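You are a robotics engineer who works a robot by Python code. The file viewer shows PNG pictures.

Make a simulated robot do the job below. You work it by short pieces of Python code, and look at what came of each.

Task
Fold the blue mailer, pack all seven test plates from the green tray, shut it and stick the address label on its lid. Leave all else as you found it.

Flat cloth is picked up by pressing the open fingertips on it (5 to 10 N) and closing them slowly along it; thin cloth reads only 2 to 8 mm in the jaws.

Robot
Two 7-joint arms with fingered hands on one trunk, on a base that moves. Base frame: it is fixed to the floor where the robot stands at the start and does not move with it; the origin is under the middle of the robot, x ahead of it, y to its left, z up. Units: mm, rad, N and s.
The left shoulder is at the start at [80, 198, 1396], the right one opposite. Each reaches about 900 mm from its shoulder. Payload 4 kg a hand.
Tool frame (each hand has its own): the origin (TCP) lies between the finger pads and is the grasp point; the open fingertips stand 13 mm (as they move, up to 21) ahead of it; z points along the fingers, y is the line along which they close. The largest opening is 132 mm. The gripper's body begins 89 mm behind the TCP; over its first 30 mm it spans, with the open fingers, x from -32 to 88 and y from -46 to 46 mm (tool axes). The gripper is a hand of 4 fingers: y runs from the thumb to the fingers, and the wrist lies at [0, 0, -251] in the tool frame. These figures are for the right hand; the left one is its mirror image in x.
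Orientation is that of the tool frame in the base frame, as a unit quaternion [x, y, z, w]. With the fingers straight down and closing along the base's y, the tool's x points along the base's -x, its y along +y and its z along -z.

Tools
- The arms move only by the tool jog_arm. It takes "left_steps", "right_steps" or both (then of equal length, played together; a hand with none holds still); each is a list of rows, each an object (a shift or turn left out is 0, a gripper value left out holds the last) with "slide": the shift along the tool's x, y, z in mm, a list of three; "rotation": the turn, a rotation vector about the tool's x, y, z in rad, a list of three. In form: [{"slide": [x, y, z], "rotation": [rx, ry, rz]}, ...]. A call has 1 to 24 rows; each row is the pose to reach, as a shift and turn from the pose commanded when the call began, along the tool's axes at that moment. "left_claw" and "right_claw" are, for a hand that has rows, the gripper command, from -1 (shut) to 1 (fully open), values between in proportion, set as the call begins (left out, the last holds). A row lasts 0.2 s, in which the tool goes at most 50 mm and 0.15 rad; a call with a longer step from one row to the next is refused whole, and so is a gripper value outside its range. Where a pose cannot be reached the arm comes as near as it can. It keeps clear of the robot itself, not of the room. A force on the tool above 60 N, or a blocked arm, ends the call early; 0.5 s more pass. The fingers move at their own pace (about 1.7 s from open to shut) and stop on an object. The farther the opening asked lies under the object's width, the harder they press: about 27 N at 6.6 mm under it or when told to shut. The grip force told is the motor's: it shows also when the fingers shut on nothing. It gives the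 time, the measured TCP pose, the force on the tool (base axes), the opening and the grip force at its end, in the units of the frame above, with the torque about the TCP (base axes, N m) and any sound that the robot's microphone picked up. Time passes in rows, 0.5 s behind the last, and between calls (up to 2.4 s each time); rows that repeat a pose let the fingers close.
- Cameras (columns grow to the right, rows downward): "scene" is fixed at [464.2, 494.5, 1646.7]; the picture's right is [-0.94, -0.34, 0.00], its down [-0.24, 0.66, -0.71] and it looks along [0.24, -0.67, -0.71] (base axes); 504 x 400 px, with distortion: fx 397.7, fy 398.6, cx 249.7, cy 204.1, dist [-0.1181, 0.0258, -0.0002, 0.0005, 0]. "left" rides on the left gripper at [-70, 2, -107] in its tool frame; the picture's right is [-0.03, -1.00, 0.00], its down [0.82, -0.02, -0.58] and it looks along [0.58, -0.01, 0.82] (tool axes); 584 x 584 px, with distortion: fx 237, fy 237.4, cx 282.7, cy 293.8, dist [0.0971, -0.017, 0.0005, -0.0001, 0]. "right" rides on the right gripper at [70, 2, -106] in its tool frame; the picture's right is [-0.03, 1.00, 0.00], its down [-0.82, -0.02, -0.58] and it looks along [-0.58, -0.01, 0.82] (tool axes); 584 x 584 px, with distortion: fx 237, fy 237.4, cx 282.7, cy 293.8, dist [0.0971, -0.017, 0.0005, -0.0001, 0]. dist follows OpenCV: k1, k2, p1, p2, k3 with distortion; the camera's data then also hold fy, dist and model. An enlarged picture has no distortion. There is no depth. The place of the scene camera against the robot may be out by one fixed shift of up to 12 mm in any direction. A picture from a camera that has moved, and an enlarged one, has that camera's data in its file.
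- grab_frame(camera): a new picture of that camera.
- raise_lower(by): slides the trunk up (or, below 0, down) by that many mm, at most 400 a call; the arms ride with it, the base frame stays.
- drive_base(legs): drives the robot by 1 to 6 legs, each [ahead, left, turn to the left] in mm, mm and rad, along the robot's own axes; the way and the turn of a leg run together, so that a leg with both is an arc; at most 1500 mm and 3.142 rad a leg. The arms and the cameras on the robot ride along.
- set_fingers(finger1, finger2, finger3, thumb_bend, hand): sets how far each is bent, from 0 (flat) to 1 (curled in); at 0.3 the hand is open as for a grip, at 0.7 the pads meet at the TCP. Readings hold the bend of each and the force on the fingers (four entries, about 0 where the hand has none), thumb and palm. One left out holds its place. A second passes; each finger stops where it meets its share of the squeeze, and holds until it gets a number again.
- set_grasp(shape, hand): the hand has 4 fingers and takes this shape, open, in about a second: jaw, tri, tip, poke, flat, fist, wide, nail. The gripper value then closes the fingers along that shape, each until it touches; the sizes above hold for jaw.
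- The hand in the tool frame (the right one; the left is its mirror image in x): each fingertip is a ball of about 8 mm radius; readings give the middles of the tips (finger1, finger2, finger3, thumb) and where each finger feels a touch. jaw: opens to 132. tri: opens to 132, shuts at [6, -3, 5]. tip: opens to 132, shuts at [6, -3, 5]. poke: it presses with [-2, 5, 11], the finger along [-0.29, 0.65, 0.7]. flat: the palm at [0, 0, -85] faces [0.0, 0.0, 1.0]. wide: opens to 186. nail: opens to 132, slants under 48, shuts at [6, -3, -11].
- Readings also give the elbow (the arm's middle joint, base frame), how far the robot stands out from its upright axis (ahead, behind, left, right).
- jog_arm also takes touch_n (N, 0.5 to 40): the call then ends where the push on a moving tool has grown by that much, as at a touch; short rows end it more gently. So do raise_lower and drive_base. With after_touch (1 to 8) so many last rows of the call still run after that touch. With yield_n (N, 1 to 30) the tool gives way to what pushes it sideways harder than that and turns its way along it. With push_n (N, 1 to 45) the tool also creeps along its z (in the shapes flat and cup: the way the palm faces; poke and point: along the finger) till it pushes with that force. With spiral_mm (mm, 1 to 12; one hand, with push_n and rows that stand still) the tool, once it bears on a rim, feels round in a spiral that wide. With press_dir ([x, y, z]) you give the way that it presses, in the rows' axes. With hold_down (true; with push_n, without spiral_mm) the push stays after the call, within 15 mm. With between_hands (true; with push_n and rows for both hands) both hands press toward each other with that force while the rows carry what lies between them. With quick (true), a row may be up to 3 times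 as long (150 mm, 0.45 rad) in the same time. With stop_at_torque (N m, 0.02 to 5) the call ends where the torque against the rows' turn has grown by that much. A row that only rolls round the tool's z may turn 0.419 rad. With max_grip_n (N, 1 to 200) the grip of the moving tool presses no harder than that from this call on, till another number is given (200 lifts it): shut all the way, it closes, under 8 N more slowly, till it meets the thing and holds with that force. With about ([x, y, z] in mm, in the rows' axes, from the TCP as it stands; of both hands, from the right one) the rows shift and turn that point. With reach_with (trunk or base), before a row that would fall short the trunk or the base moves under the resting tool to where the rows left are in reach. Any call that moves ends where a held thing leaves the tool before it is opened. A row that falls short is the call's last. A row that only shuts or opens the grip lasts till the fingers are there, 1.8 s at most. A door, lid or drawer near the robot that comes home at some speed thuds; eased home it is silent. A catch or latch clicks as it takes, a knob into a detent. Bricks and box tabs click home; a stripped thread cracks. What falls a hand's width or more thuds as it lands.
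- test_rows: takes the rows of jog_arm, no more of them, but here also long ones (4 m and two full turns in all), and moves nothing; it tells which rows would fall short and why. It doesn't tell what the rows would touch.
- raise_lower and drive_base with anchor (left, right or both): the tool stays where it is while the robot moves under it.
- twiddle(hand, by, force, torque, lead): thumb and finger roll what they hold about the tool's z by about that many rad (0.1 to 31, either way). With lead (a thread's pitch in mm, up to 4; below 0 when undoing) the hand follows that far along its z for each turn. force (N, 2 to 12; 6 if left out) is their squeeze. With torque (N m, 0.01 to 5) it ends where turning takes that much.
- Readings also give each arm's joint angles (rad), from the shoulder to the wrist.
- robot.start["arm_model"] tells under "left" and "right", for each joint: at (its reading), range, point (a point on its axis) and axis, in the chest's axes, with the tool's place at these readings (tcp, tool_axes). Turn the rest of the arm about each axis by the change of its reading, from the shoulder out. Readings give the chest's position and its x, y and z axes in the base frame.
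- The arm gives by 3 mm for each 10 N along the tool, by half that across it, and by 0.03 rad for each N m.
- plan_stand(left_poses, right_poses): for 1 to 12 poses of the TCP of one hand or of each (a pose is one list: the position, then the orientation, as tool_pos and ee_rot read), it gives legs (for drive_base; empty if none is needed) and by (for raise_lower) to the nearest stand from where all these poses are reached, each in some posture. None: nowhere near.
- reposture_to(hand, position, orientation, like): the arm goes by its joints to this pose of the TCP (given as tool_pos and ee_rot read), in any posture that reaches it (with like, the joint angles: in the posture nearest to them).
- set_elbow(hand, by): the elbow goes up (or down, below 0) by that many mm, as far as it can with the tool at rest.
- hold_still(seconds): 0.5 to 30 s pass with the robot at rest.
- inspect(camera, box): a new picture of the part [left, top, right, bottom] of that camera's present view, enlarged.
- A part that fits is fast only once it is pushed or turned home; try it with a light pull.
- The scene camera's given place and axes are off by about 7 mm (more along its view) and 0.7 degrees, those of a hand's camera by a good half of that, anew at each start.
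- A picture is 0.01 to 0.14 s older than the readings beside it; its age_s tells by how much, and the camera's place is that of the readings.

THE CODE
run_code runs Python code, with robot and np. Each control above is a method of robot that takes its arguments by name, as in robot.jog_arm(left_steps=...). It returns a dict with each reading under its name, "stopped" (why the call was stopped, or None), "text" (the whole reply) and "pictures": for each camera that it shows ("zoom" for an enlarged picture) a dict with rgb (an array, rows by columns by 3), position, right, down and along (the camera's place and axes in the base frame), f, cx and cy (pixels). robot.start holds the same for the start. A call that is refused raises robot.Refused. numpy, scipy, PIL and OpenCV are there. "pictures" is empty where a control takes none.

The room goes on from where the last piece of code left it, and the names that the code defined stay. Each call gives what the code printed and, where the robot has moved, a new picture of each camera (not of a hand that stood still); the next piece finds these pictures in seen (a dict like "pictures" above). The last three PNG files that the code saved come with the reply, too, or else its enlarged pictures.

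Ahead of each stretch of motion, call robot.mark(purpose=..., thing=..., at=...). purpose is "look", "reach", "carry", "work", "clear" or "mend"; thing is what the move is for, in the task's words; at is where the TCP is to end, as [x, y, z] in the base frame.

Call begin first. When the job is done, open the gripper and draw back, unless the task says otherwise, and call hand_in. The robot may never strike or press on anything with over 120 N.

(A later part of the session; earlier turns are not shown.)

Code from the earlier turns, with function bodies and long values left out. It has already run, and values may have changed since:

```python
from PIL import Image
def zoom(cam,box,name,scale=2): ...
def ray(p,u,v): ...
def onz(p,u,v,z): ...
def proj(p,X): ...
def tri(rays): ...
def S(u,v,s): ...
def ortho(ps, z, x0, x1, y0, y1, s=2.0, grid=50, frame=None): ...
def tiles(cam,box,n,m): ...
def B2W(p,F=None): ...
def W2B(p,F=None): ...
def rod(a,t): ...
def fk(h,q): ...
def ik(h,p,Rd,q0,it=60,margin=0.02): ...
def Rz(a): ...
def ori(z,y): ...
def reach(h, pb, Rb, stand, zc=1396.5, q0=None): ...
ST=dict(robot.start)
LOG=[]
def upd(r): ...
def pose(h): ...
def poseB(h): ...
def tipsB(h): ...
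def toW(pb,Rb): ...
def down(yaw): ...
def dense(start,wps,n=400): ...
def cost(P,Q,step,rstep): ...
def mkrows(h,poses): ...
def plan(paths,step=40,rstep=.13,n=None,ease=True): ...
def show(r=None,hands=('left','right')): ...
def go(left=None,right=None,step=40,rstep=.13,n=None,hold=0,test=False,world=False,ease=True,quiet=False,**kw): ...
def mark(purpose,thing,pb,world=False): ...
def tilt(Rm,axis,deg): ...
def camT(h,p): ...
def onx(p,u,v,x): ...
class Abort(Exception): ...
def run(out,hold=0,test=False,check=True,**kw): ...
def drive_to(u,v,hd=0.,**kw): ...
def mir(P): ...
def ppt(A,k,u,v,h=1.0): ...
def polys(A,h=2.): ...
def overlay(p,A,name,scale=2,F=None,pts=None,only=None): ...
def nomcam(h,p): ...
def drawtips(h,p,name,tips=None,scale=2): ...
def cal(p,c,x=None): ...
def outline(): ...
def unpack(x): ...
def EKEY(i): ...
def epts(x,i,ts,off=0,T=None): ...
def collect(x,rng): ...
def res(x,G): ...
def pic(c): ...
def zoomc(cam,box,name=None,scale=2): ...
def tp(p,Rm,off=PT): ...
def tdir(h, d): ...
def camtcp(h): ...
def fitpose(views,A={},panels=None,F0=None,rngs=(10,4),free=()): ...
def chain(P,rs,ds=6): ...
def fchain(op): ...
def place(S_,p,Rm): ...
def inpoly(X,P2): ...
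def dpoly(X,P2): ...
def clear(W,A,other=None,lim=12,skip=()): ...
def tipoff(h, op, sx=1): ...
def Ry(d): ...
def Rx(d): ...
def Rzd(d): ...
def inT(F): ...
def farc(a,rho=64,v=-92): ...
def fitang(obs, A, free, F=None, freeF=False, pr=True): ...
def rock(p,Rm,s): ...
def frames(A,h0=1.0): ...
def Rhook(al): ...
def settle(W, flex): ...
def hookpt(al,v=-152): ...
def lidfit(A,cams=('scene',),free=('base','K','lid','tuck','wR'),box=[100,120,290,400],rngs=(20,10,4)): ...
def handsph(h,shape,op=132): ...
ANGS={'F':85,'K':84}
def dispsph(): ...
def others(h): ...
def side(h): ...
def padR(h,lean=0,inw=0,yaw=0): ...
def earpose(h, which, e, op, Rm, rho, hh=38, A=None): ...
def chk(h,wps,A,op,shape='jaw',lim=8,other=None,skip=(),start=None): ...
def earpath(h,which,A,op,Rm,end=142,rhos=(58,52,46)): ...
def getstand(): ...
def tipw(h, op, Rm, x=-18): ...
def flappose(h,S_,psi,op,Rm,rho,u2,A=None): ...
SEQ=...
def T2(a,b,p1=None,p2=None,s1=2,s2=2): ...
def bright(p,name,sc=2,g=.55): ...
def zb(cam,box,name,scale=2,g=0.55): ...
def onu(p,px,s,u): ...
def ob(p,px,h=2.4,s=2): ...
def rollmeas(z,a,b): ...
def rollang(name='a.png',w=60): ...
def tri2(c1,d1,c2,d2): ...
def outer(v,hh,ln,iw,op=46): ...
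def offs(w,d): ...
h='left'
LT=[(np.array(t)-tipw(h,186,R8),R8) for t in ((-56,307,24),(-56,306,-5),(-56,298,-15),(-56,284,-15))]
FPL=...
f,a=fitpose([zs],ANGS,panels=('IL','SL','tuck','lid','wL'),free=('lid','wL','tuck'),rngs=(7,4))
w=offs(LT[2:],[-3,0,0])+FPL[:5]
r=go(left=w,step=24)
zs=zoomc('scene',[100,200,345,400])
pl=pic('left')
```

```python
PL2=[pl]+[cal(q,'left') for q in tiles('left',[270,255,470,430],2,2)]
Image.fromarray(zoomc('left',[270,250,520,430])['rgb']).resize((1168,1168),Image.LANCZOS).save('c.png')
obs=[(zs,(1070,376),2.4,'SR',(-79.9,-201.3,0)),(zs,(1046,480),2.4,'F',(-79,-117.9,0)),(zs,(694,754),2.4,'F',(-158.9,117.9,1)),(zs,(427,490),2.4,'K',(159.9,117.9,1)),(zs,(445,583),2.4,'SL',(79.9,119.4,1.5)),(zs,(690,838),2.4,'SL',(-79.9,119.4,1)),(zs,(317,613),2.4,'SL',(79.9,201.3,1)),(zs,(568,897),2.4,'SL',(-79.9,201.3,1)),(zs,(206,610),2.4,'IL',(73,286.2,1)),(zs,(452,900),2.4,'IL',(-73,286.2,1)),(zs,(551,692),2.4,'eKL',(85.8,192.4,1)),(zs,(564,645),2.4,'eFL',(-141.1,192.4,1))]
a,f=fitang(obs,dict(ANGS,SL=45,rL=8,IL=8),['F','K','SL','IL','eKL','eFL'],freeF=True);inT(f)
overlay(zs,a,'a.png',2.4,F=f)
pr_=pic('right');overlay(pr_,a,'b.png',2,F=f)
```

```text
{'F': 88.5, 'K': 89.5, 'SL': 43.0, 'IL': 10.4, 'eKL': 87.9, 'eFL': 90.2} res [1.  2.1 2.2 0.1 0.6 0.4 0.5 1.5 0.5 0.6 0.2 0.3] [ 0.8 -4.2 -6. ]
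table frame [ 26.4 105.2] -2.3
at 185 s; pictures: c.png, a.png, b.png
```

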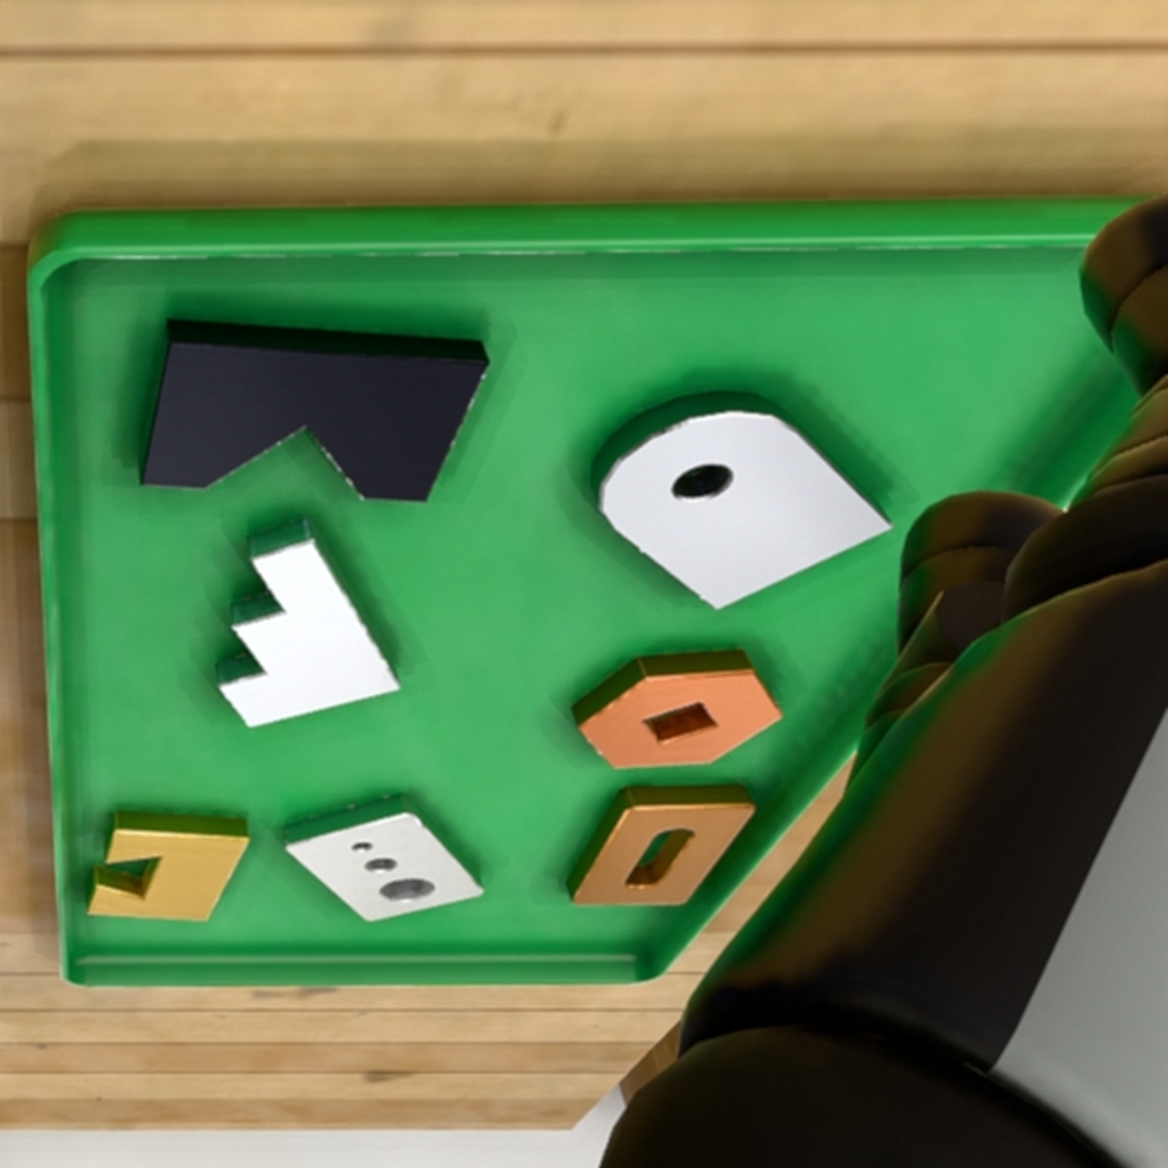

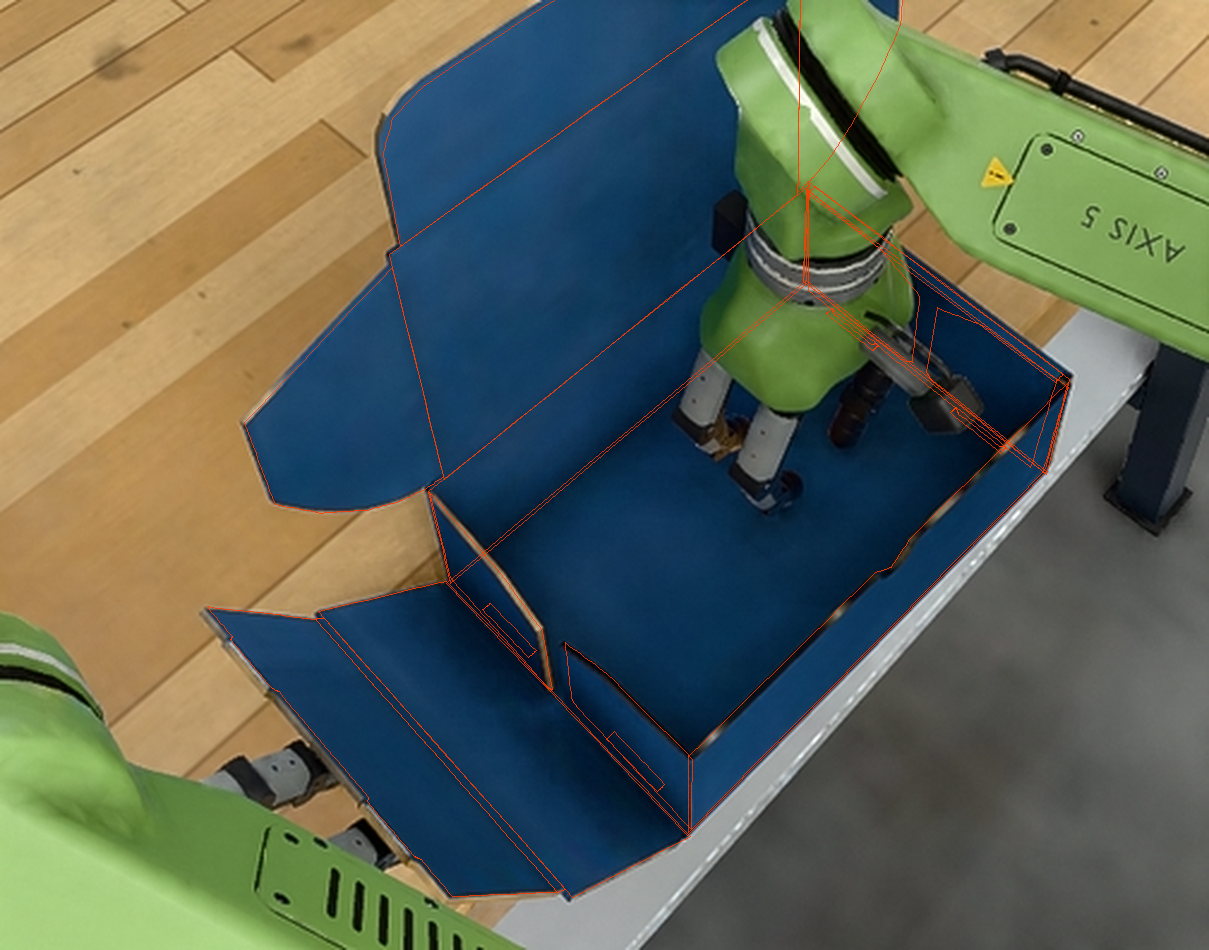

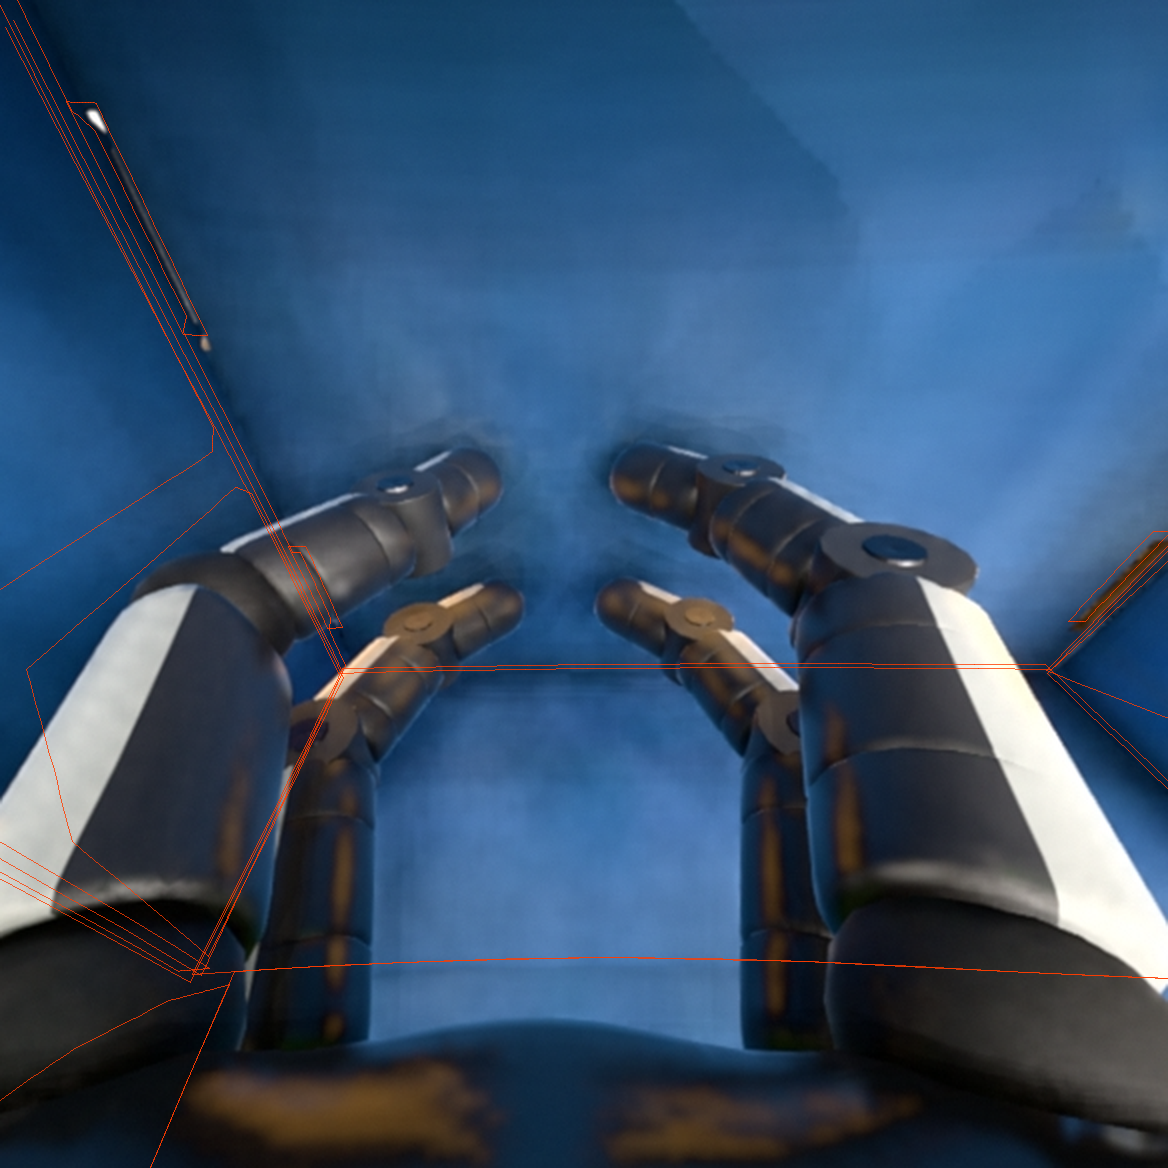

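```python
BF=f;ANGS.update(F=88.5,K=89.5,eKL=89,eFL=90)
w=FPL[5:]+[outer(131,88,5,20),outer(128.5,70,4,18)]
mark('work','left side wall and inner flap of the blue mailer',w[-1][0])
r=go(left=w,step=22,left_claw=2*46/186-1);show(None,('right',));print(tipsB('left').round(1),LOG[-1].get('left_touch'))
A=dict(ANGS,SL=90,rL=55,IL=38)
zs=zoomc('scene',[140,230,320,400]);overlay(zs,A,'a.png',2.4)
pl=pic('left');bright(pl,'b.png')
```

```text
stopped: None | t 188.4
  > left joints allow a turn about the tool's z of: [3.84, -2.443]
left B [ 1.2 99.9 92.6] z [ 0.08 -0.3  -0.95] y [-0.02 -0.95  0.3 ] F [-1.7  0.6 19.8] open 44.1 ff [0.0, 0.0, 19.1, 0.0, 0.1, 0.1] q [-0.01 -0.21  0.56  1.71  2.46  2.54  0.67]
right B [ 16.2 -41.4  18.3] z [ 0.07 -0.   -1.  ] y [-0.01  1.   -0.  ] F [ 3.6  1.7 19.7] open 19.4 ff [9.3, 0.0, 0.0, 0.0, 10.1, 0.0] q [-0.46 -0.02  0.41  1.46  2.31  2.23  1.24]
[[-17.1  63.9  95.2]
 [ 19.3  70.4  97.1]
 [ 18.8 113.7  90.9]
 [-15.8 128.6  75.7]] [None, None, [15.7, -12.4, 5.8], None]
at 189 s; pictures: scene, left, a.png, b.png
```

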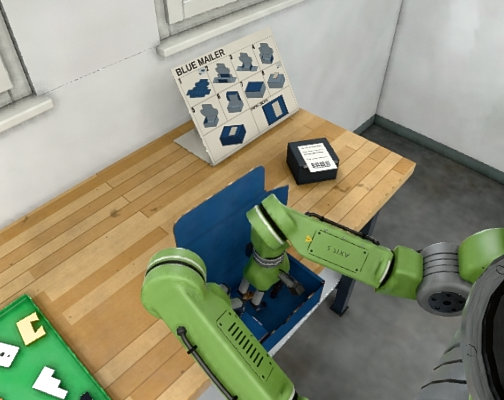

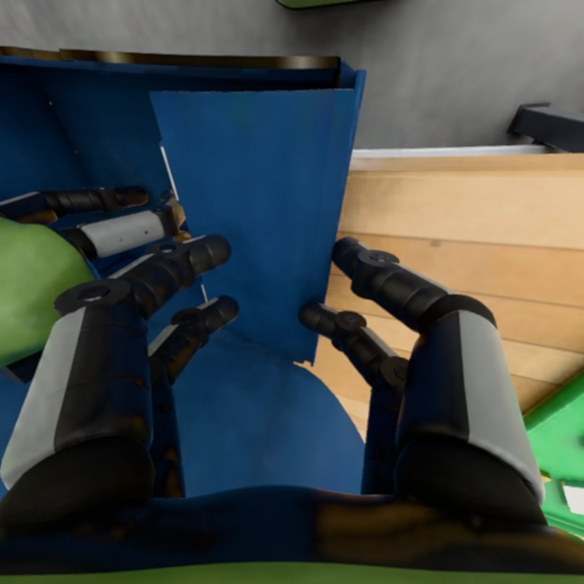

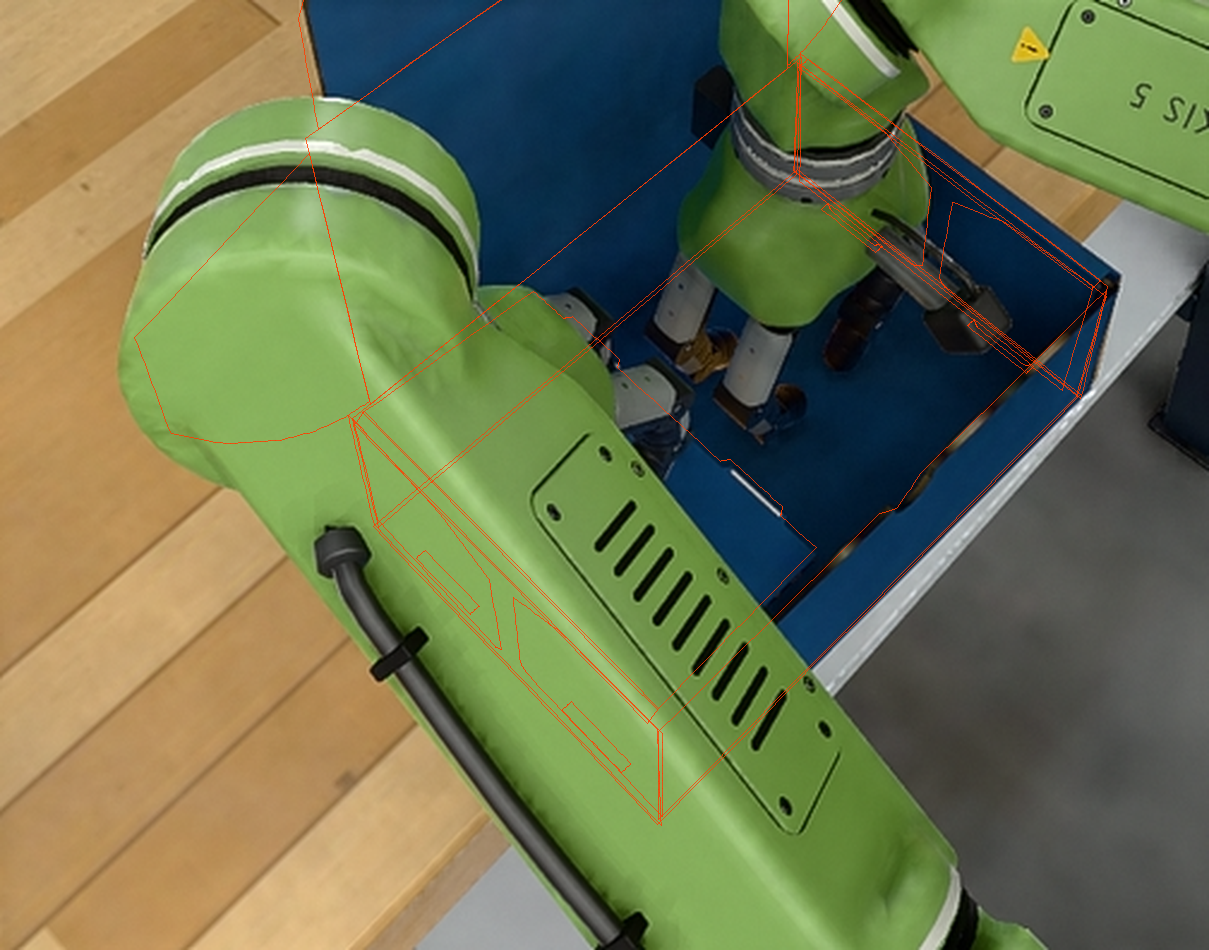

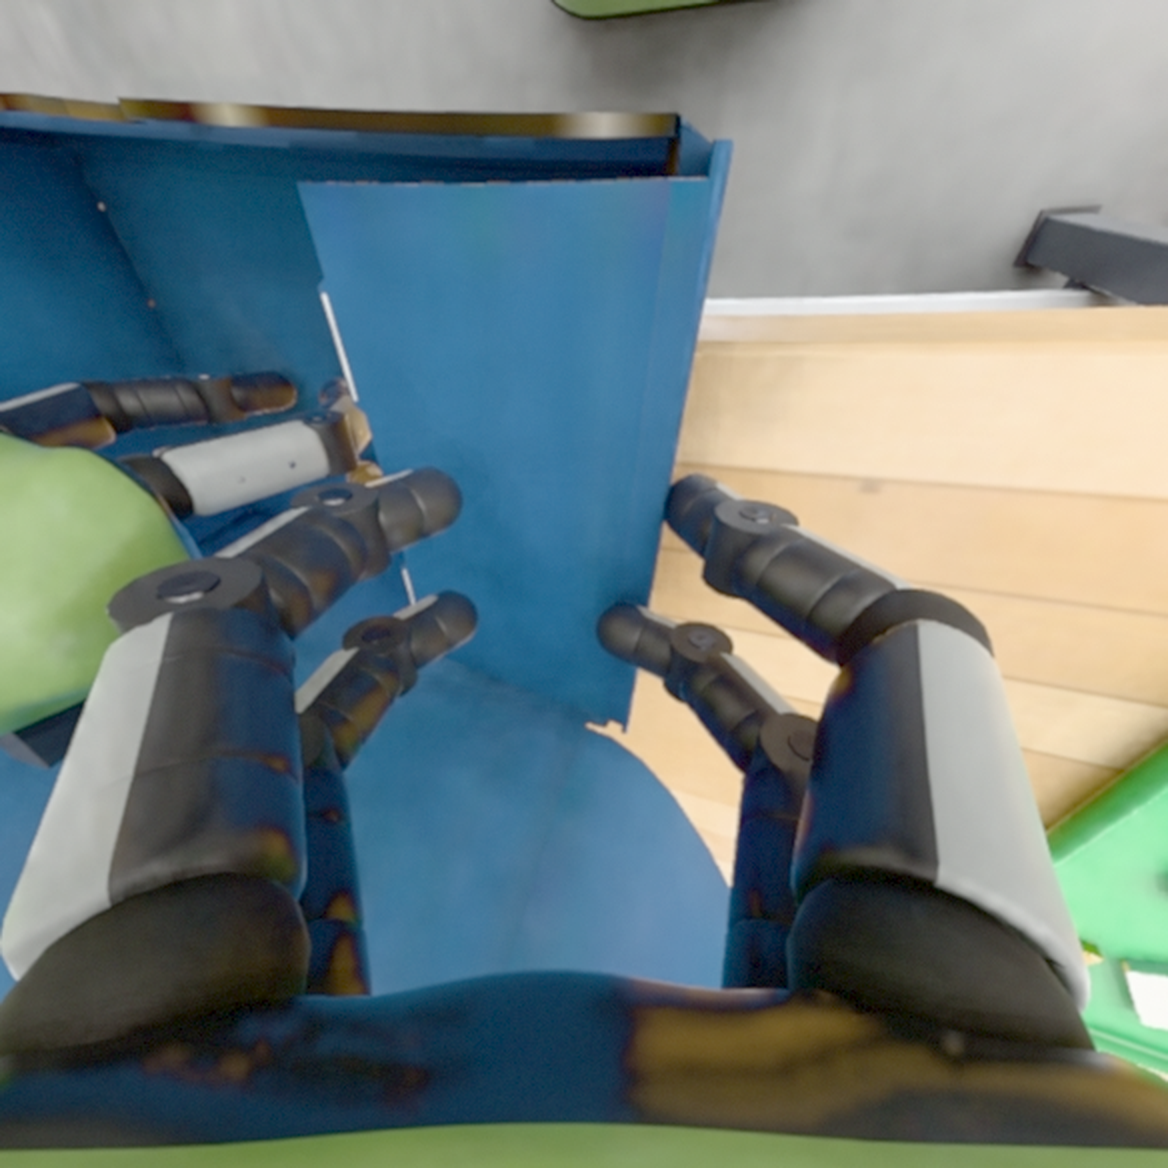

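```python
z=zb('left',[315,45,385,115],'a.png',2,0.5)
z2=zb('left',[280,335,330,385],'c.png',1.6,0.5)
obs=[(pl,(678,124),2,'F',(-158.9,117.9,1)),(pl,(722,141),2,'SL',(-79.9,201.3,0.5)),(pl,(708,178),2,'rL',(-76,201.3,0)),(pl,(298,183),2,'IL',(-73,286.2,0)),(pl,(624,729),2,'SL',(79.9,201.3,1)),(pl,(324,292),2,'IL',(-53.7,288,0)),(zs,(1119,275),2.4,'SR',(-79.9,-201.3,0)),(zs,(1083,398),2.4,'F',(-79,-117.9,0)),(zs,(732,471),2.4,'IL',(-29.2,288,0)),(zs,(780,514),2.4,'IL',(-53.7,288,0)),(pl,(586,723),2,'K',(159.9,109.5,1))]
a,f=fitang(obs,dict(ANGS,SL=88,rL=85,IL=5),['F','K','SL','IL'],freeF=True);inT(f)
overlay(pl,a,'b.png',2,F=f);print(ST['left_bend'])
```

```text
{'F': 88.4, 'K': 88.0, 'SL': 87.2, 'IL': 15.5} res [0.5 0.8 0.6 0.8 1.5 0.2 1.3 1.9 1.3 1.  0.1] [-1.2 -3.9 -5.8]
table frame [ 26.8 101.1] -2.63
[0.54, 0.57, 0.7, 0.56]
at 189 s; pictures: a.png, c.png, b.png
```

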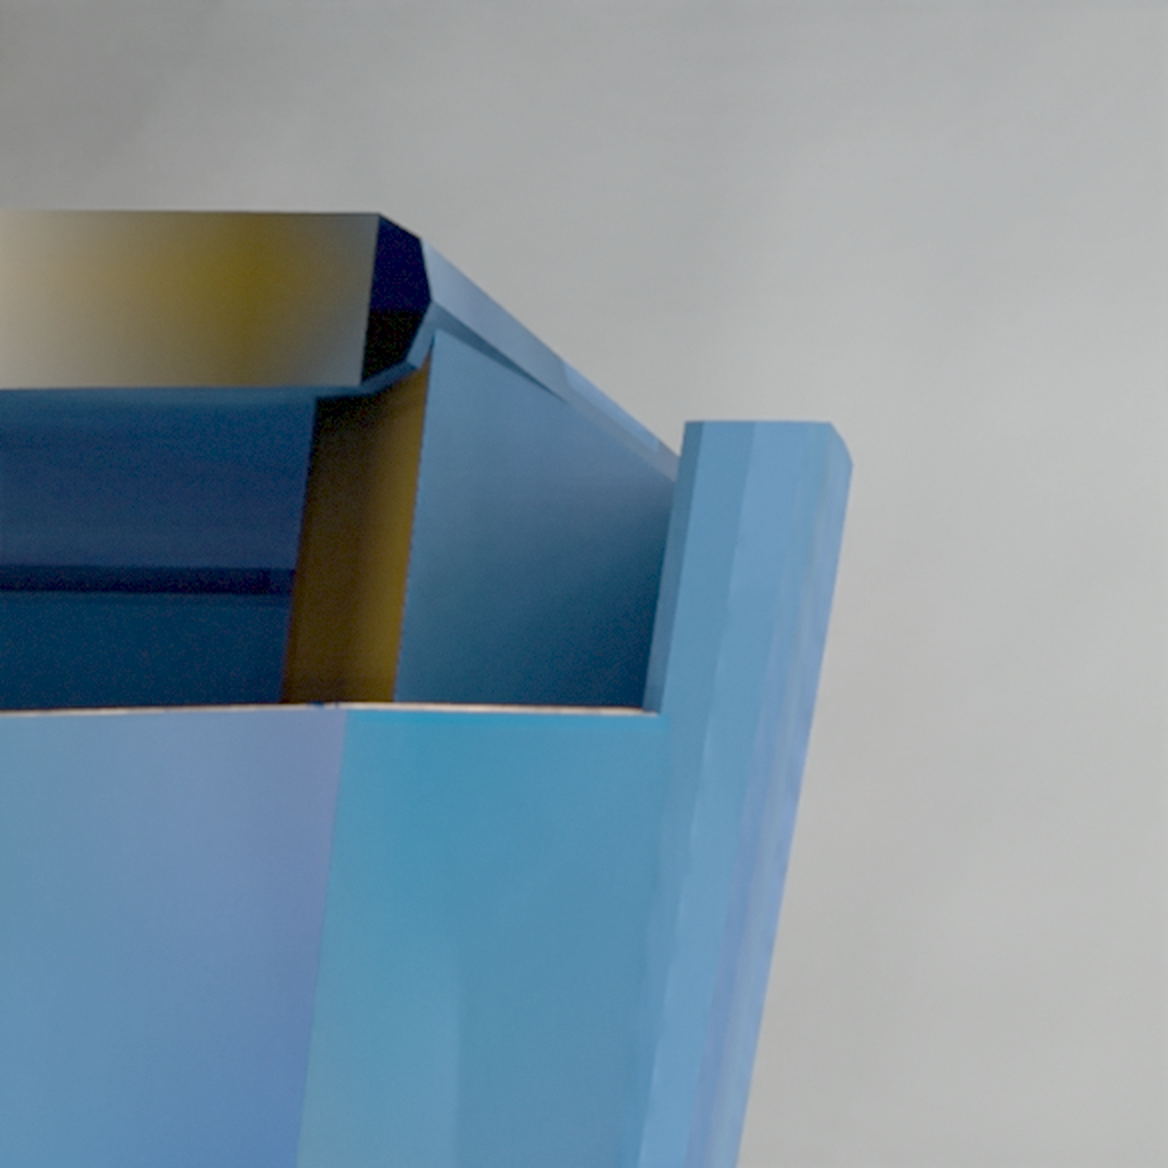

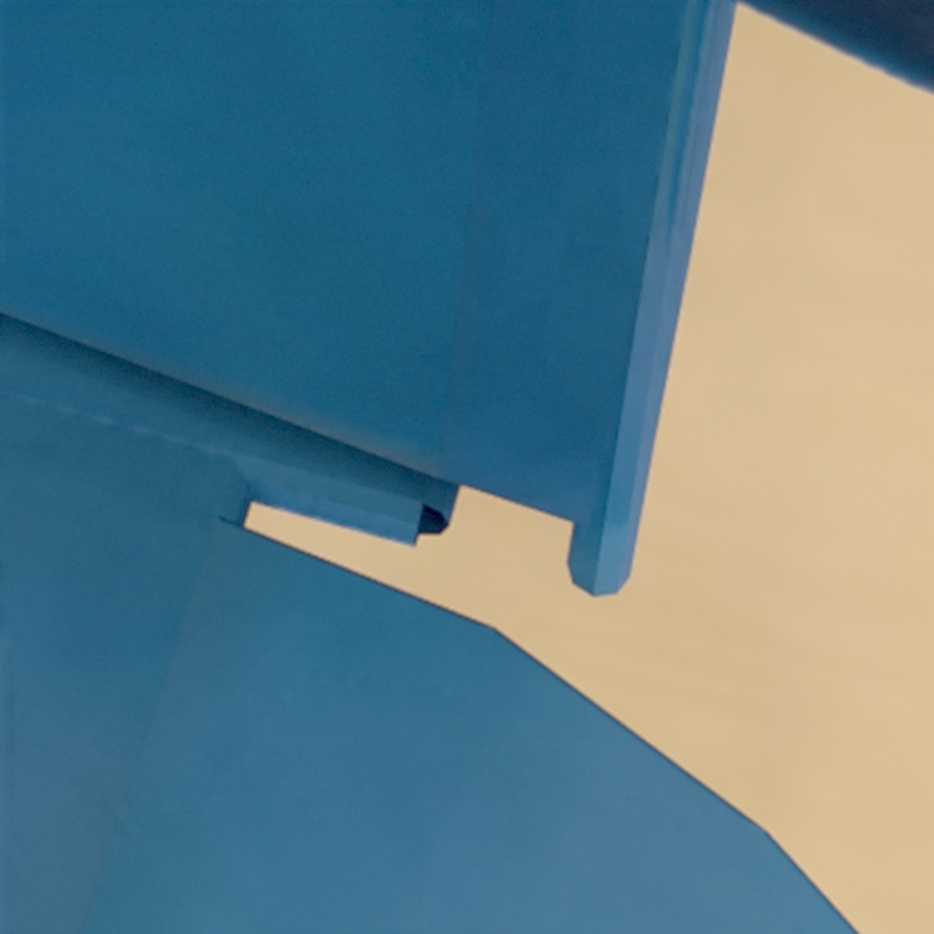

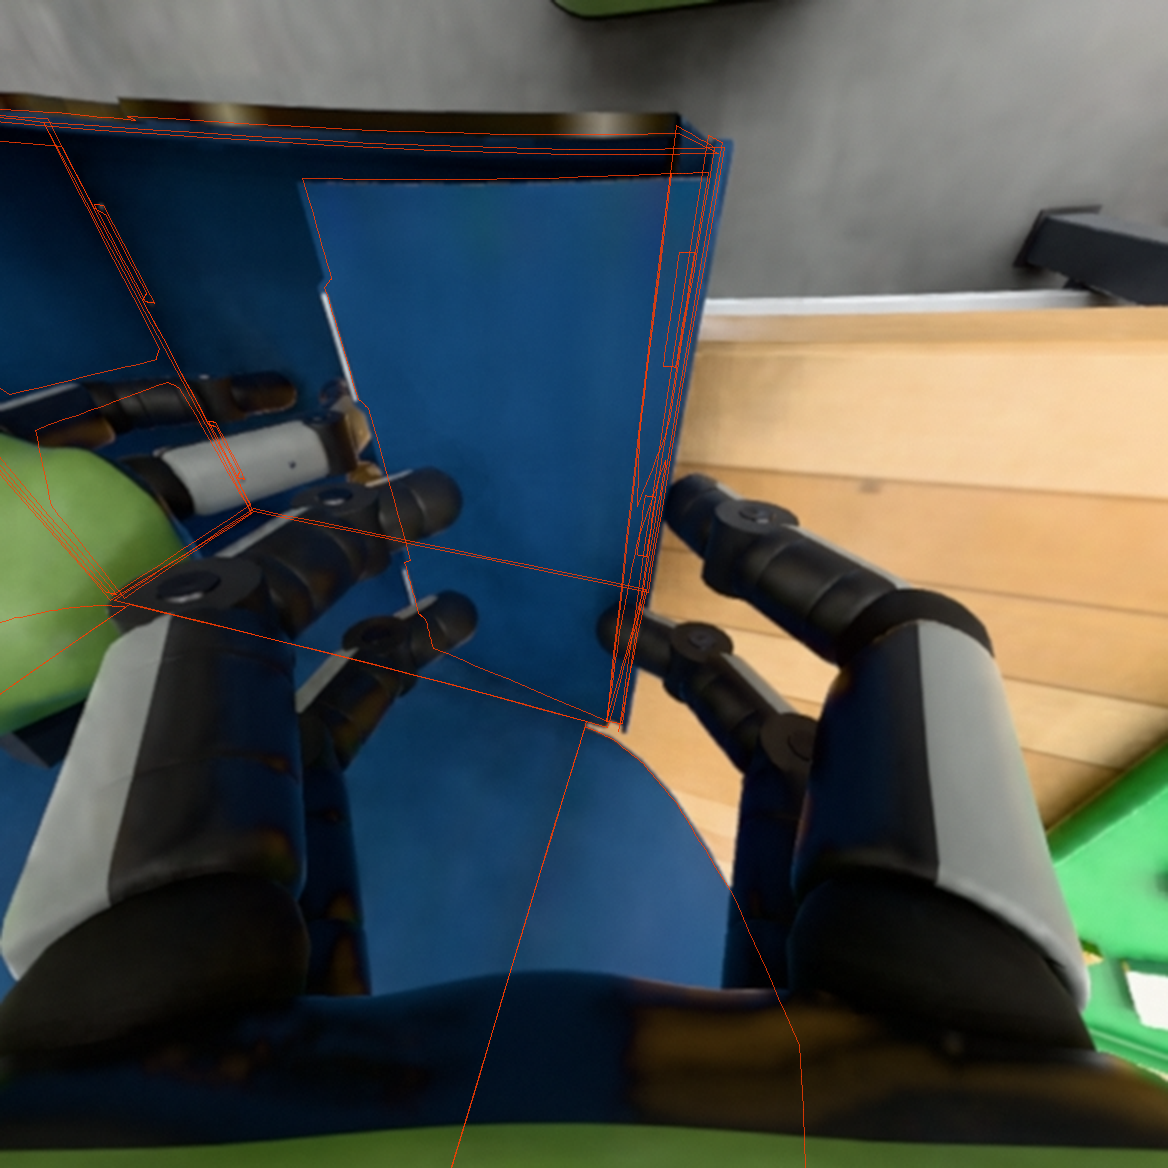

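```python
BF=f;ANGS.update(F=88.4,K=88.3)
def pth(u,v,hh,ln,iw,yaw,op=46):
    Rm=padR('left',ln,iw,yaw);ty,tz=fchain(op)[3];return (np.array([u,v,hh])-Rm@np.array([-18,-ty,tz]),Rm)
print(tipsB('left').round(1))
w=offs([pth(-16,132.5,75,9,18,0),pth(-16,131.5,75,16,18,3),pth(-16,129.5,74,22,18,6)],[0,0,10])
mark('work','left side wall and inner flap of the blue mailer',w[-1][0]-[0,0,10])
r=go(left=w,n=5);print(tipsB('left').round(1),LOG[-1].get('left_touch'),ST['left_bend'])
pl=pic('left');bright(pl,'b.png')
```

```text
[[-18.1  67.8  95.2]
 [ 18.3  74.5  97.1]
 [ 17.6 117.8  90.9]
 [-17.1 132.5  75.7]]
stopped: None | t 191.2
  > left joints allow a turn about the tool's z of: [4.014, -1.92]
left B [ -3.  104.4  95.9] z [ 0.37 -0.28 -0.88] y [-0.02 -0.96  0.29] F [-0.5  0.9  0.3] open 46.5 ff [0.5, 0.0, 0.1, 0.0, 1.0, 0.0] q [-0.02 -0.36  0.39  2.03  2.75  2.03  1.  ]
[[-18.1  73.4  93.9]
 [ 15.2  76.  106.5]
 [ 16.2 134.2  88.6]
 [-17.3 132.   74.2]] [[-23.5, 31.0, 14.9], None, None, [-19.4, -26.2, 7.2]] [0.57, 0.56, 0.56, 0.55]
at 191 s; pictures: scene, left, b.png
```

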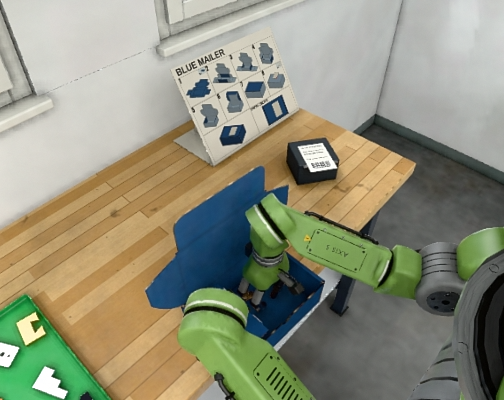

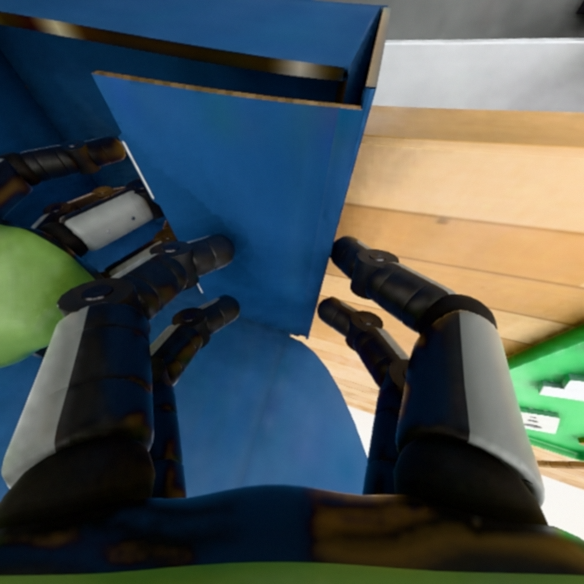

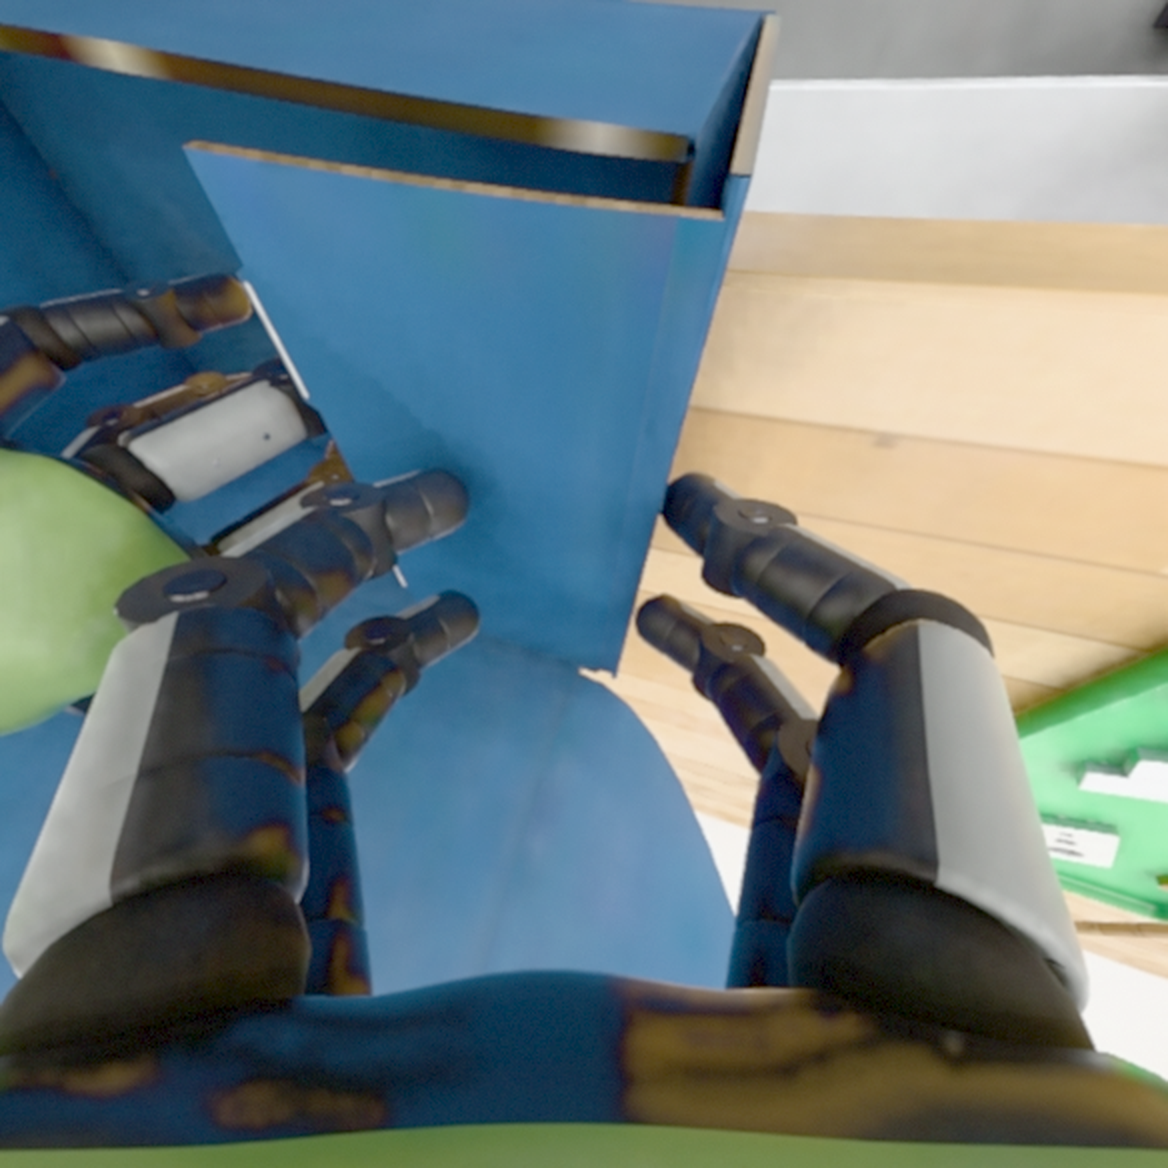

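```python
w=[pth(-17,127.3,72,22,18,9),pth(-17,126.5,66,20,16,9),pth(-18,126.5,56,13,9,8),pth(-18,126.8,45,6,3,4),pth(-18,127,35,2,0,0)]
mark('work','left inner flap of the blue mailer',w[-1][0])
r=go(left=w,step=9,rstep=.08,touch_n=16);show(None,('right',));print(tipsB('left').round(1),LOG[-1].get('left_touch'),ST['left_bend'])
pl=pic('left');bright(pl,'b.png');z=zb('left',[250,0,370,100],'a.png',2,0.5)
```

```text
stopped: None | t 194.0
  > left joints allow a turn about the tool's z of: [4.014, -2.094]
left B [-0.1 98.3 40.6] z [ 0.03 -0.   -1.  ] y [-0. -1.  0.] F [1.4 1.4 4.4] open 45.2 ff [1.9, 0.0, 0.4, 0.0, 1.8, 0.0] q [-0.24 -0.15  0.49  1.59  2.2   2.43  0.84]
right B [ 14.8 -36.5  18.9] z [ 0.06  0.   -1.  ] y [-0.01  1.    0.  ] F [-1.5 -2.  20.8] open 20.4 ff [15.9, 0.0, 0.0, 0.0, 5.0, 0.0] q [-0.45 -0.03  0.41  1.46  2.31  2.24  1.23]
[[-18.   67.8  34.5]
 [ 18.9  68.   36.2]
 [ 18.2 129.2  35.8]
 [-17.7 129.   35.1]] [[-18.3, 25.3, 8.3], None, [17.5, -23.6, 4.1], [-17.6, -24.4, 5.4]] [0.56, 0.56, 0.56, 0.56]
at 194 s; pictures: scene, left, b.png, a.png
```

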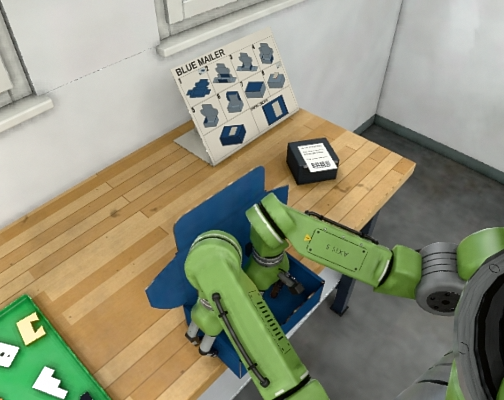

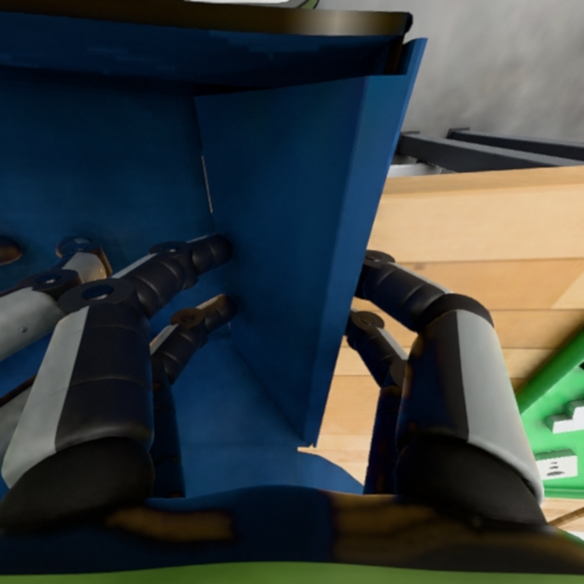

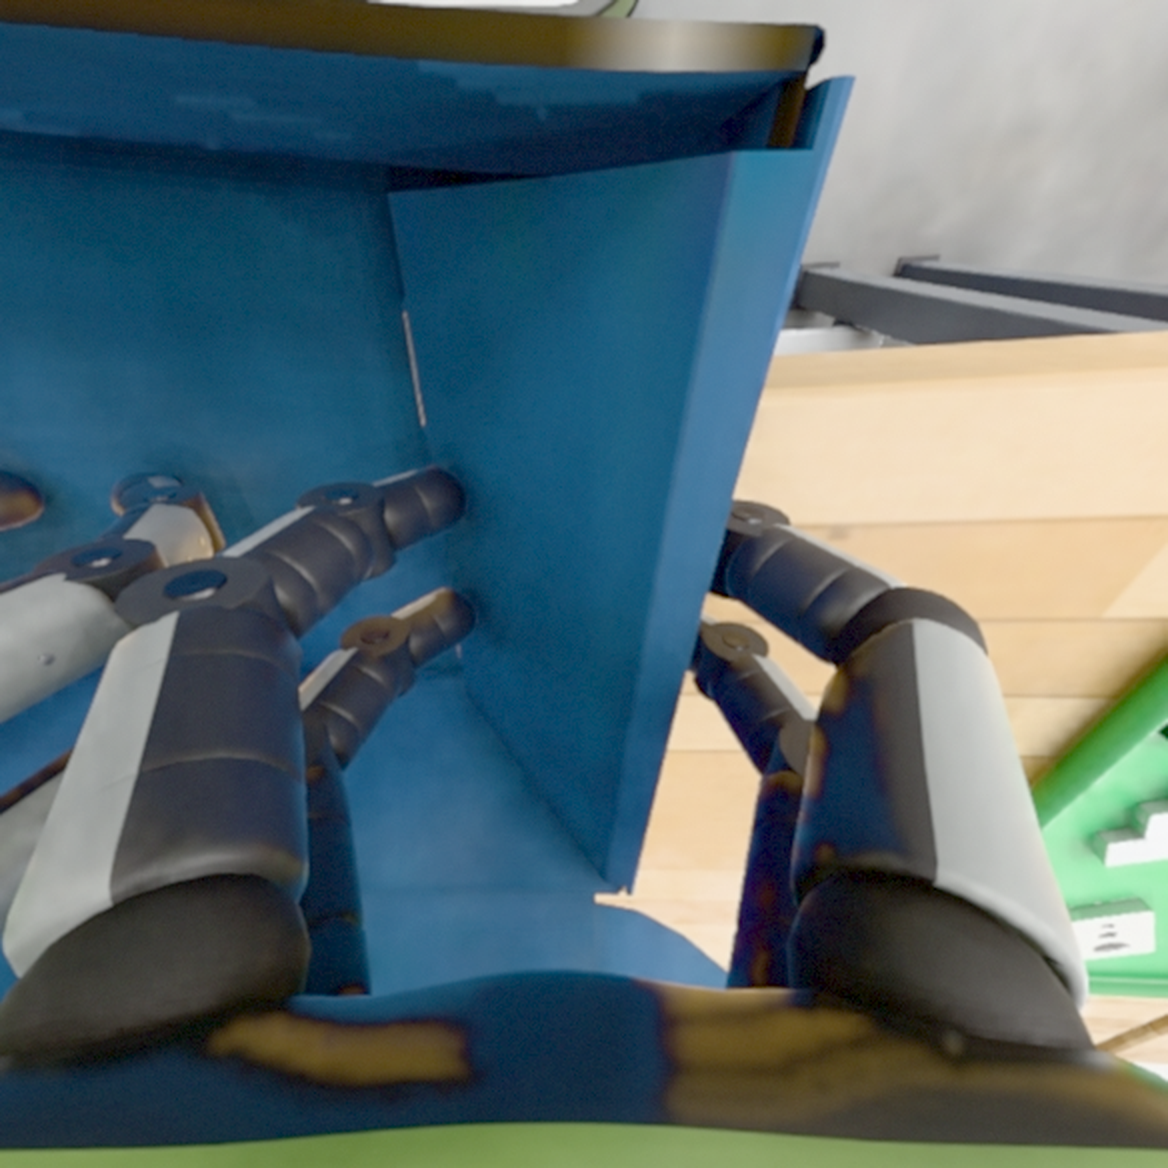

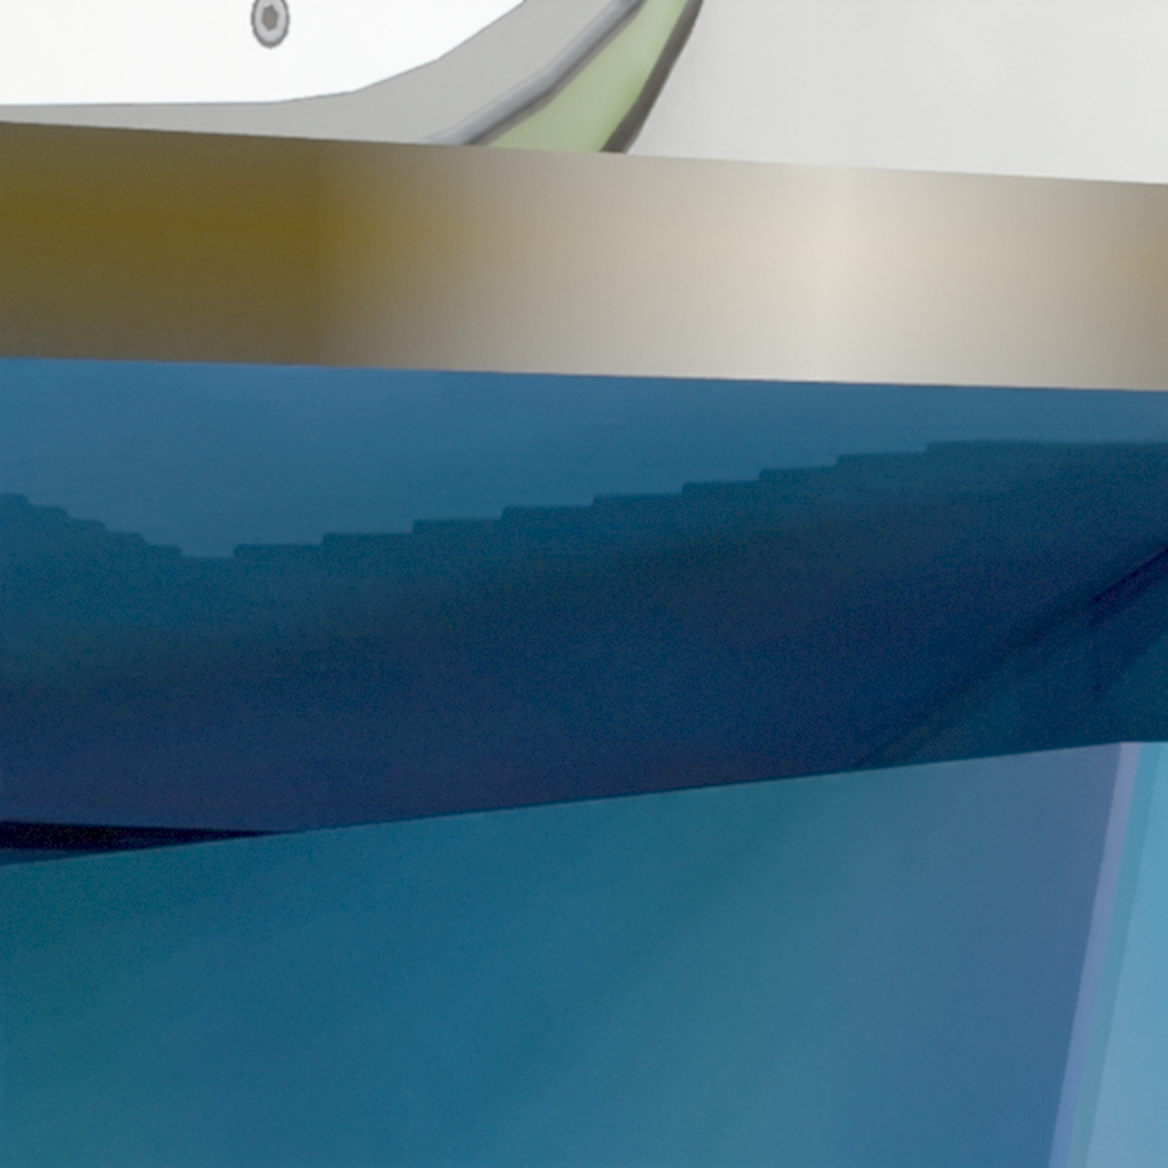

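```python
p,Rm=poseB('left')
W=[toW(p+[0,dv,dh],Rm) for dv,dh in ((1.5,0),(4,0),(7,0),(10,0),(13,1),(15.5,2.5),(17.5,4),(17.5,4),(17.5,4),(17.5,4))]
mark('work','left inner flap: tabs into the slots',p+[0,17.5,3])
r=run({'left':W},left_claw=-1,max_grip_n=28);show(r);print(tipsB('left').round(1),LOG[-1].get('left_touch'),ST['left_bend'])
pl=pic('left');bright(pl,'b.png');pr_=pic('right');zb('right',[480,230,584,380],'a.png',2,0.5);
```

```text
stopped: None | t 196.5
  > left joints allow a turn about the tool's z of: [4.014, -2.269]
  > heard: click, click, click, click
left B [  0.9 113.1  40.8] z [ 0.03 -0.   -1.  ] y [-0. -1.  0.] F [-0.8 -3.8 -5. ] open 21.6 ff [15.9, 16.2, 15.3, 0.0, 13.4, 0.0] q [-0.2  -0.16  0.5   1.6   2.2   2.43  0.8 ]
right B [ 15.4 -37.5  19.2] z [ 0.07  0.01 -1.  ] y [-0.01  1.    0.01] F [ 0.6  0.9 17.5] open 20.6 ff [17.3, 0.0, 0.1, 0.0, 1.1, 0.0] q [-0.45 -0.03  0.41  1.47  2.32  2.24  1.24]
[[-17.1 104.9  39.9]
 [ 18.4 105.1  41.8]
 [ 19.5 123.8  39.5]
 [-17.  124.8  38.6]] [[-18.3, 3.2, -0.7], [18.2, 3.3, -0.9], [18.0, -5.4, 2.3], [-17.4, -7.2, 1.6]] [0.72, 0.71, 0.7, 0.64]
at 197 s; pictures: scene, left, b.png, a.png
```

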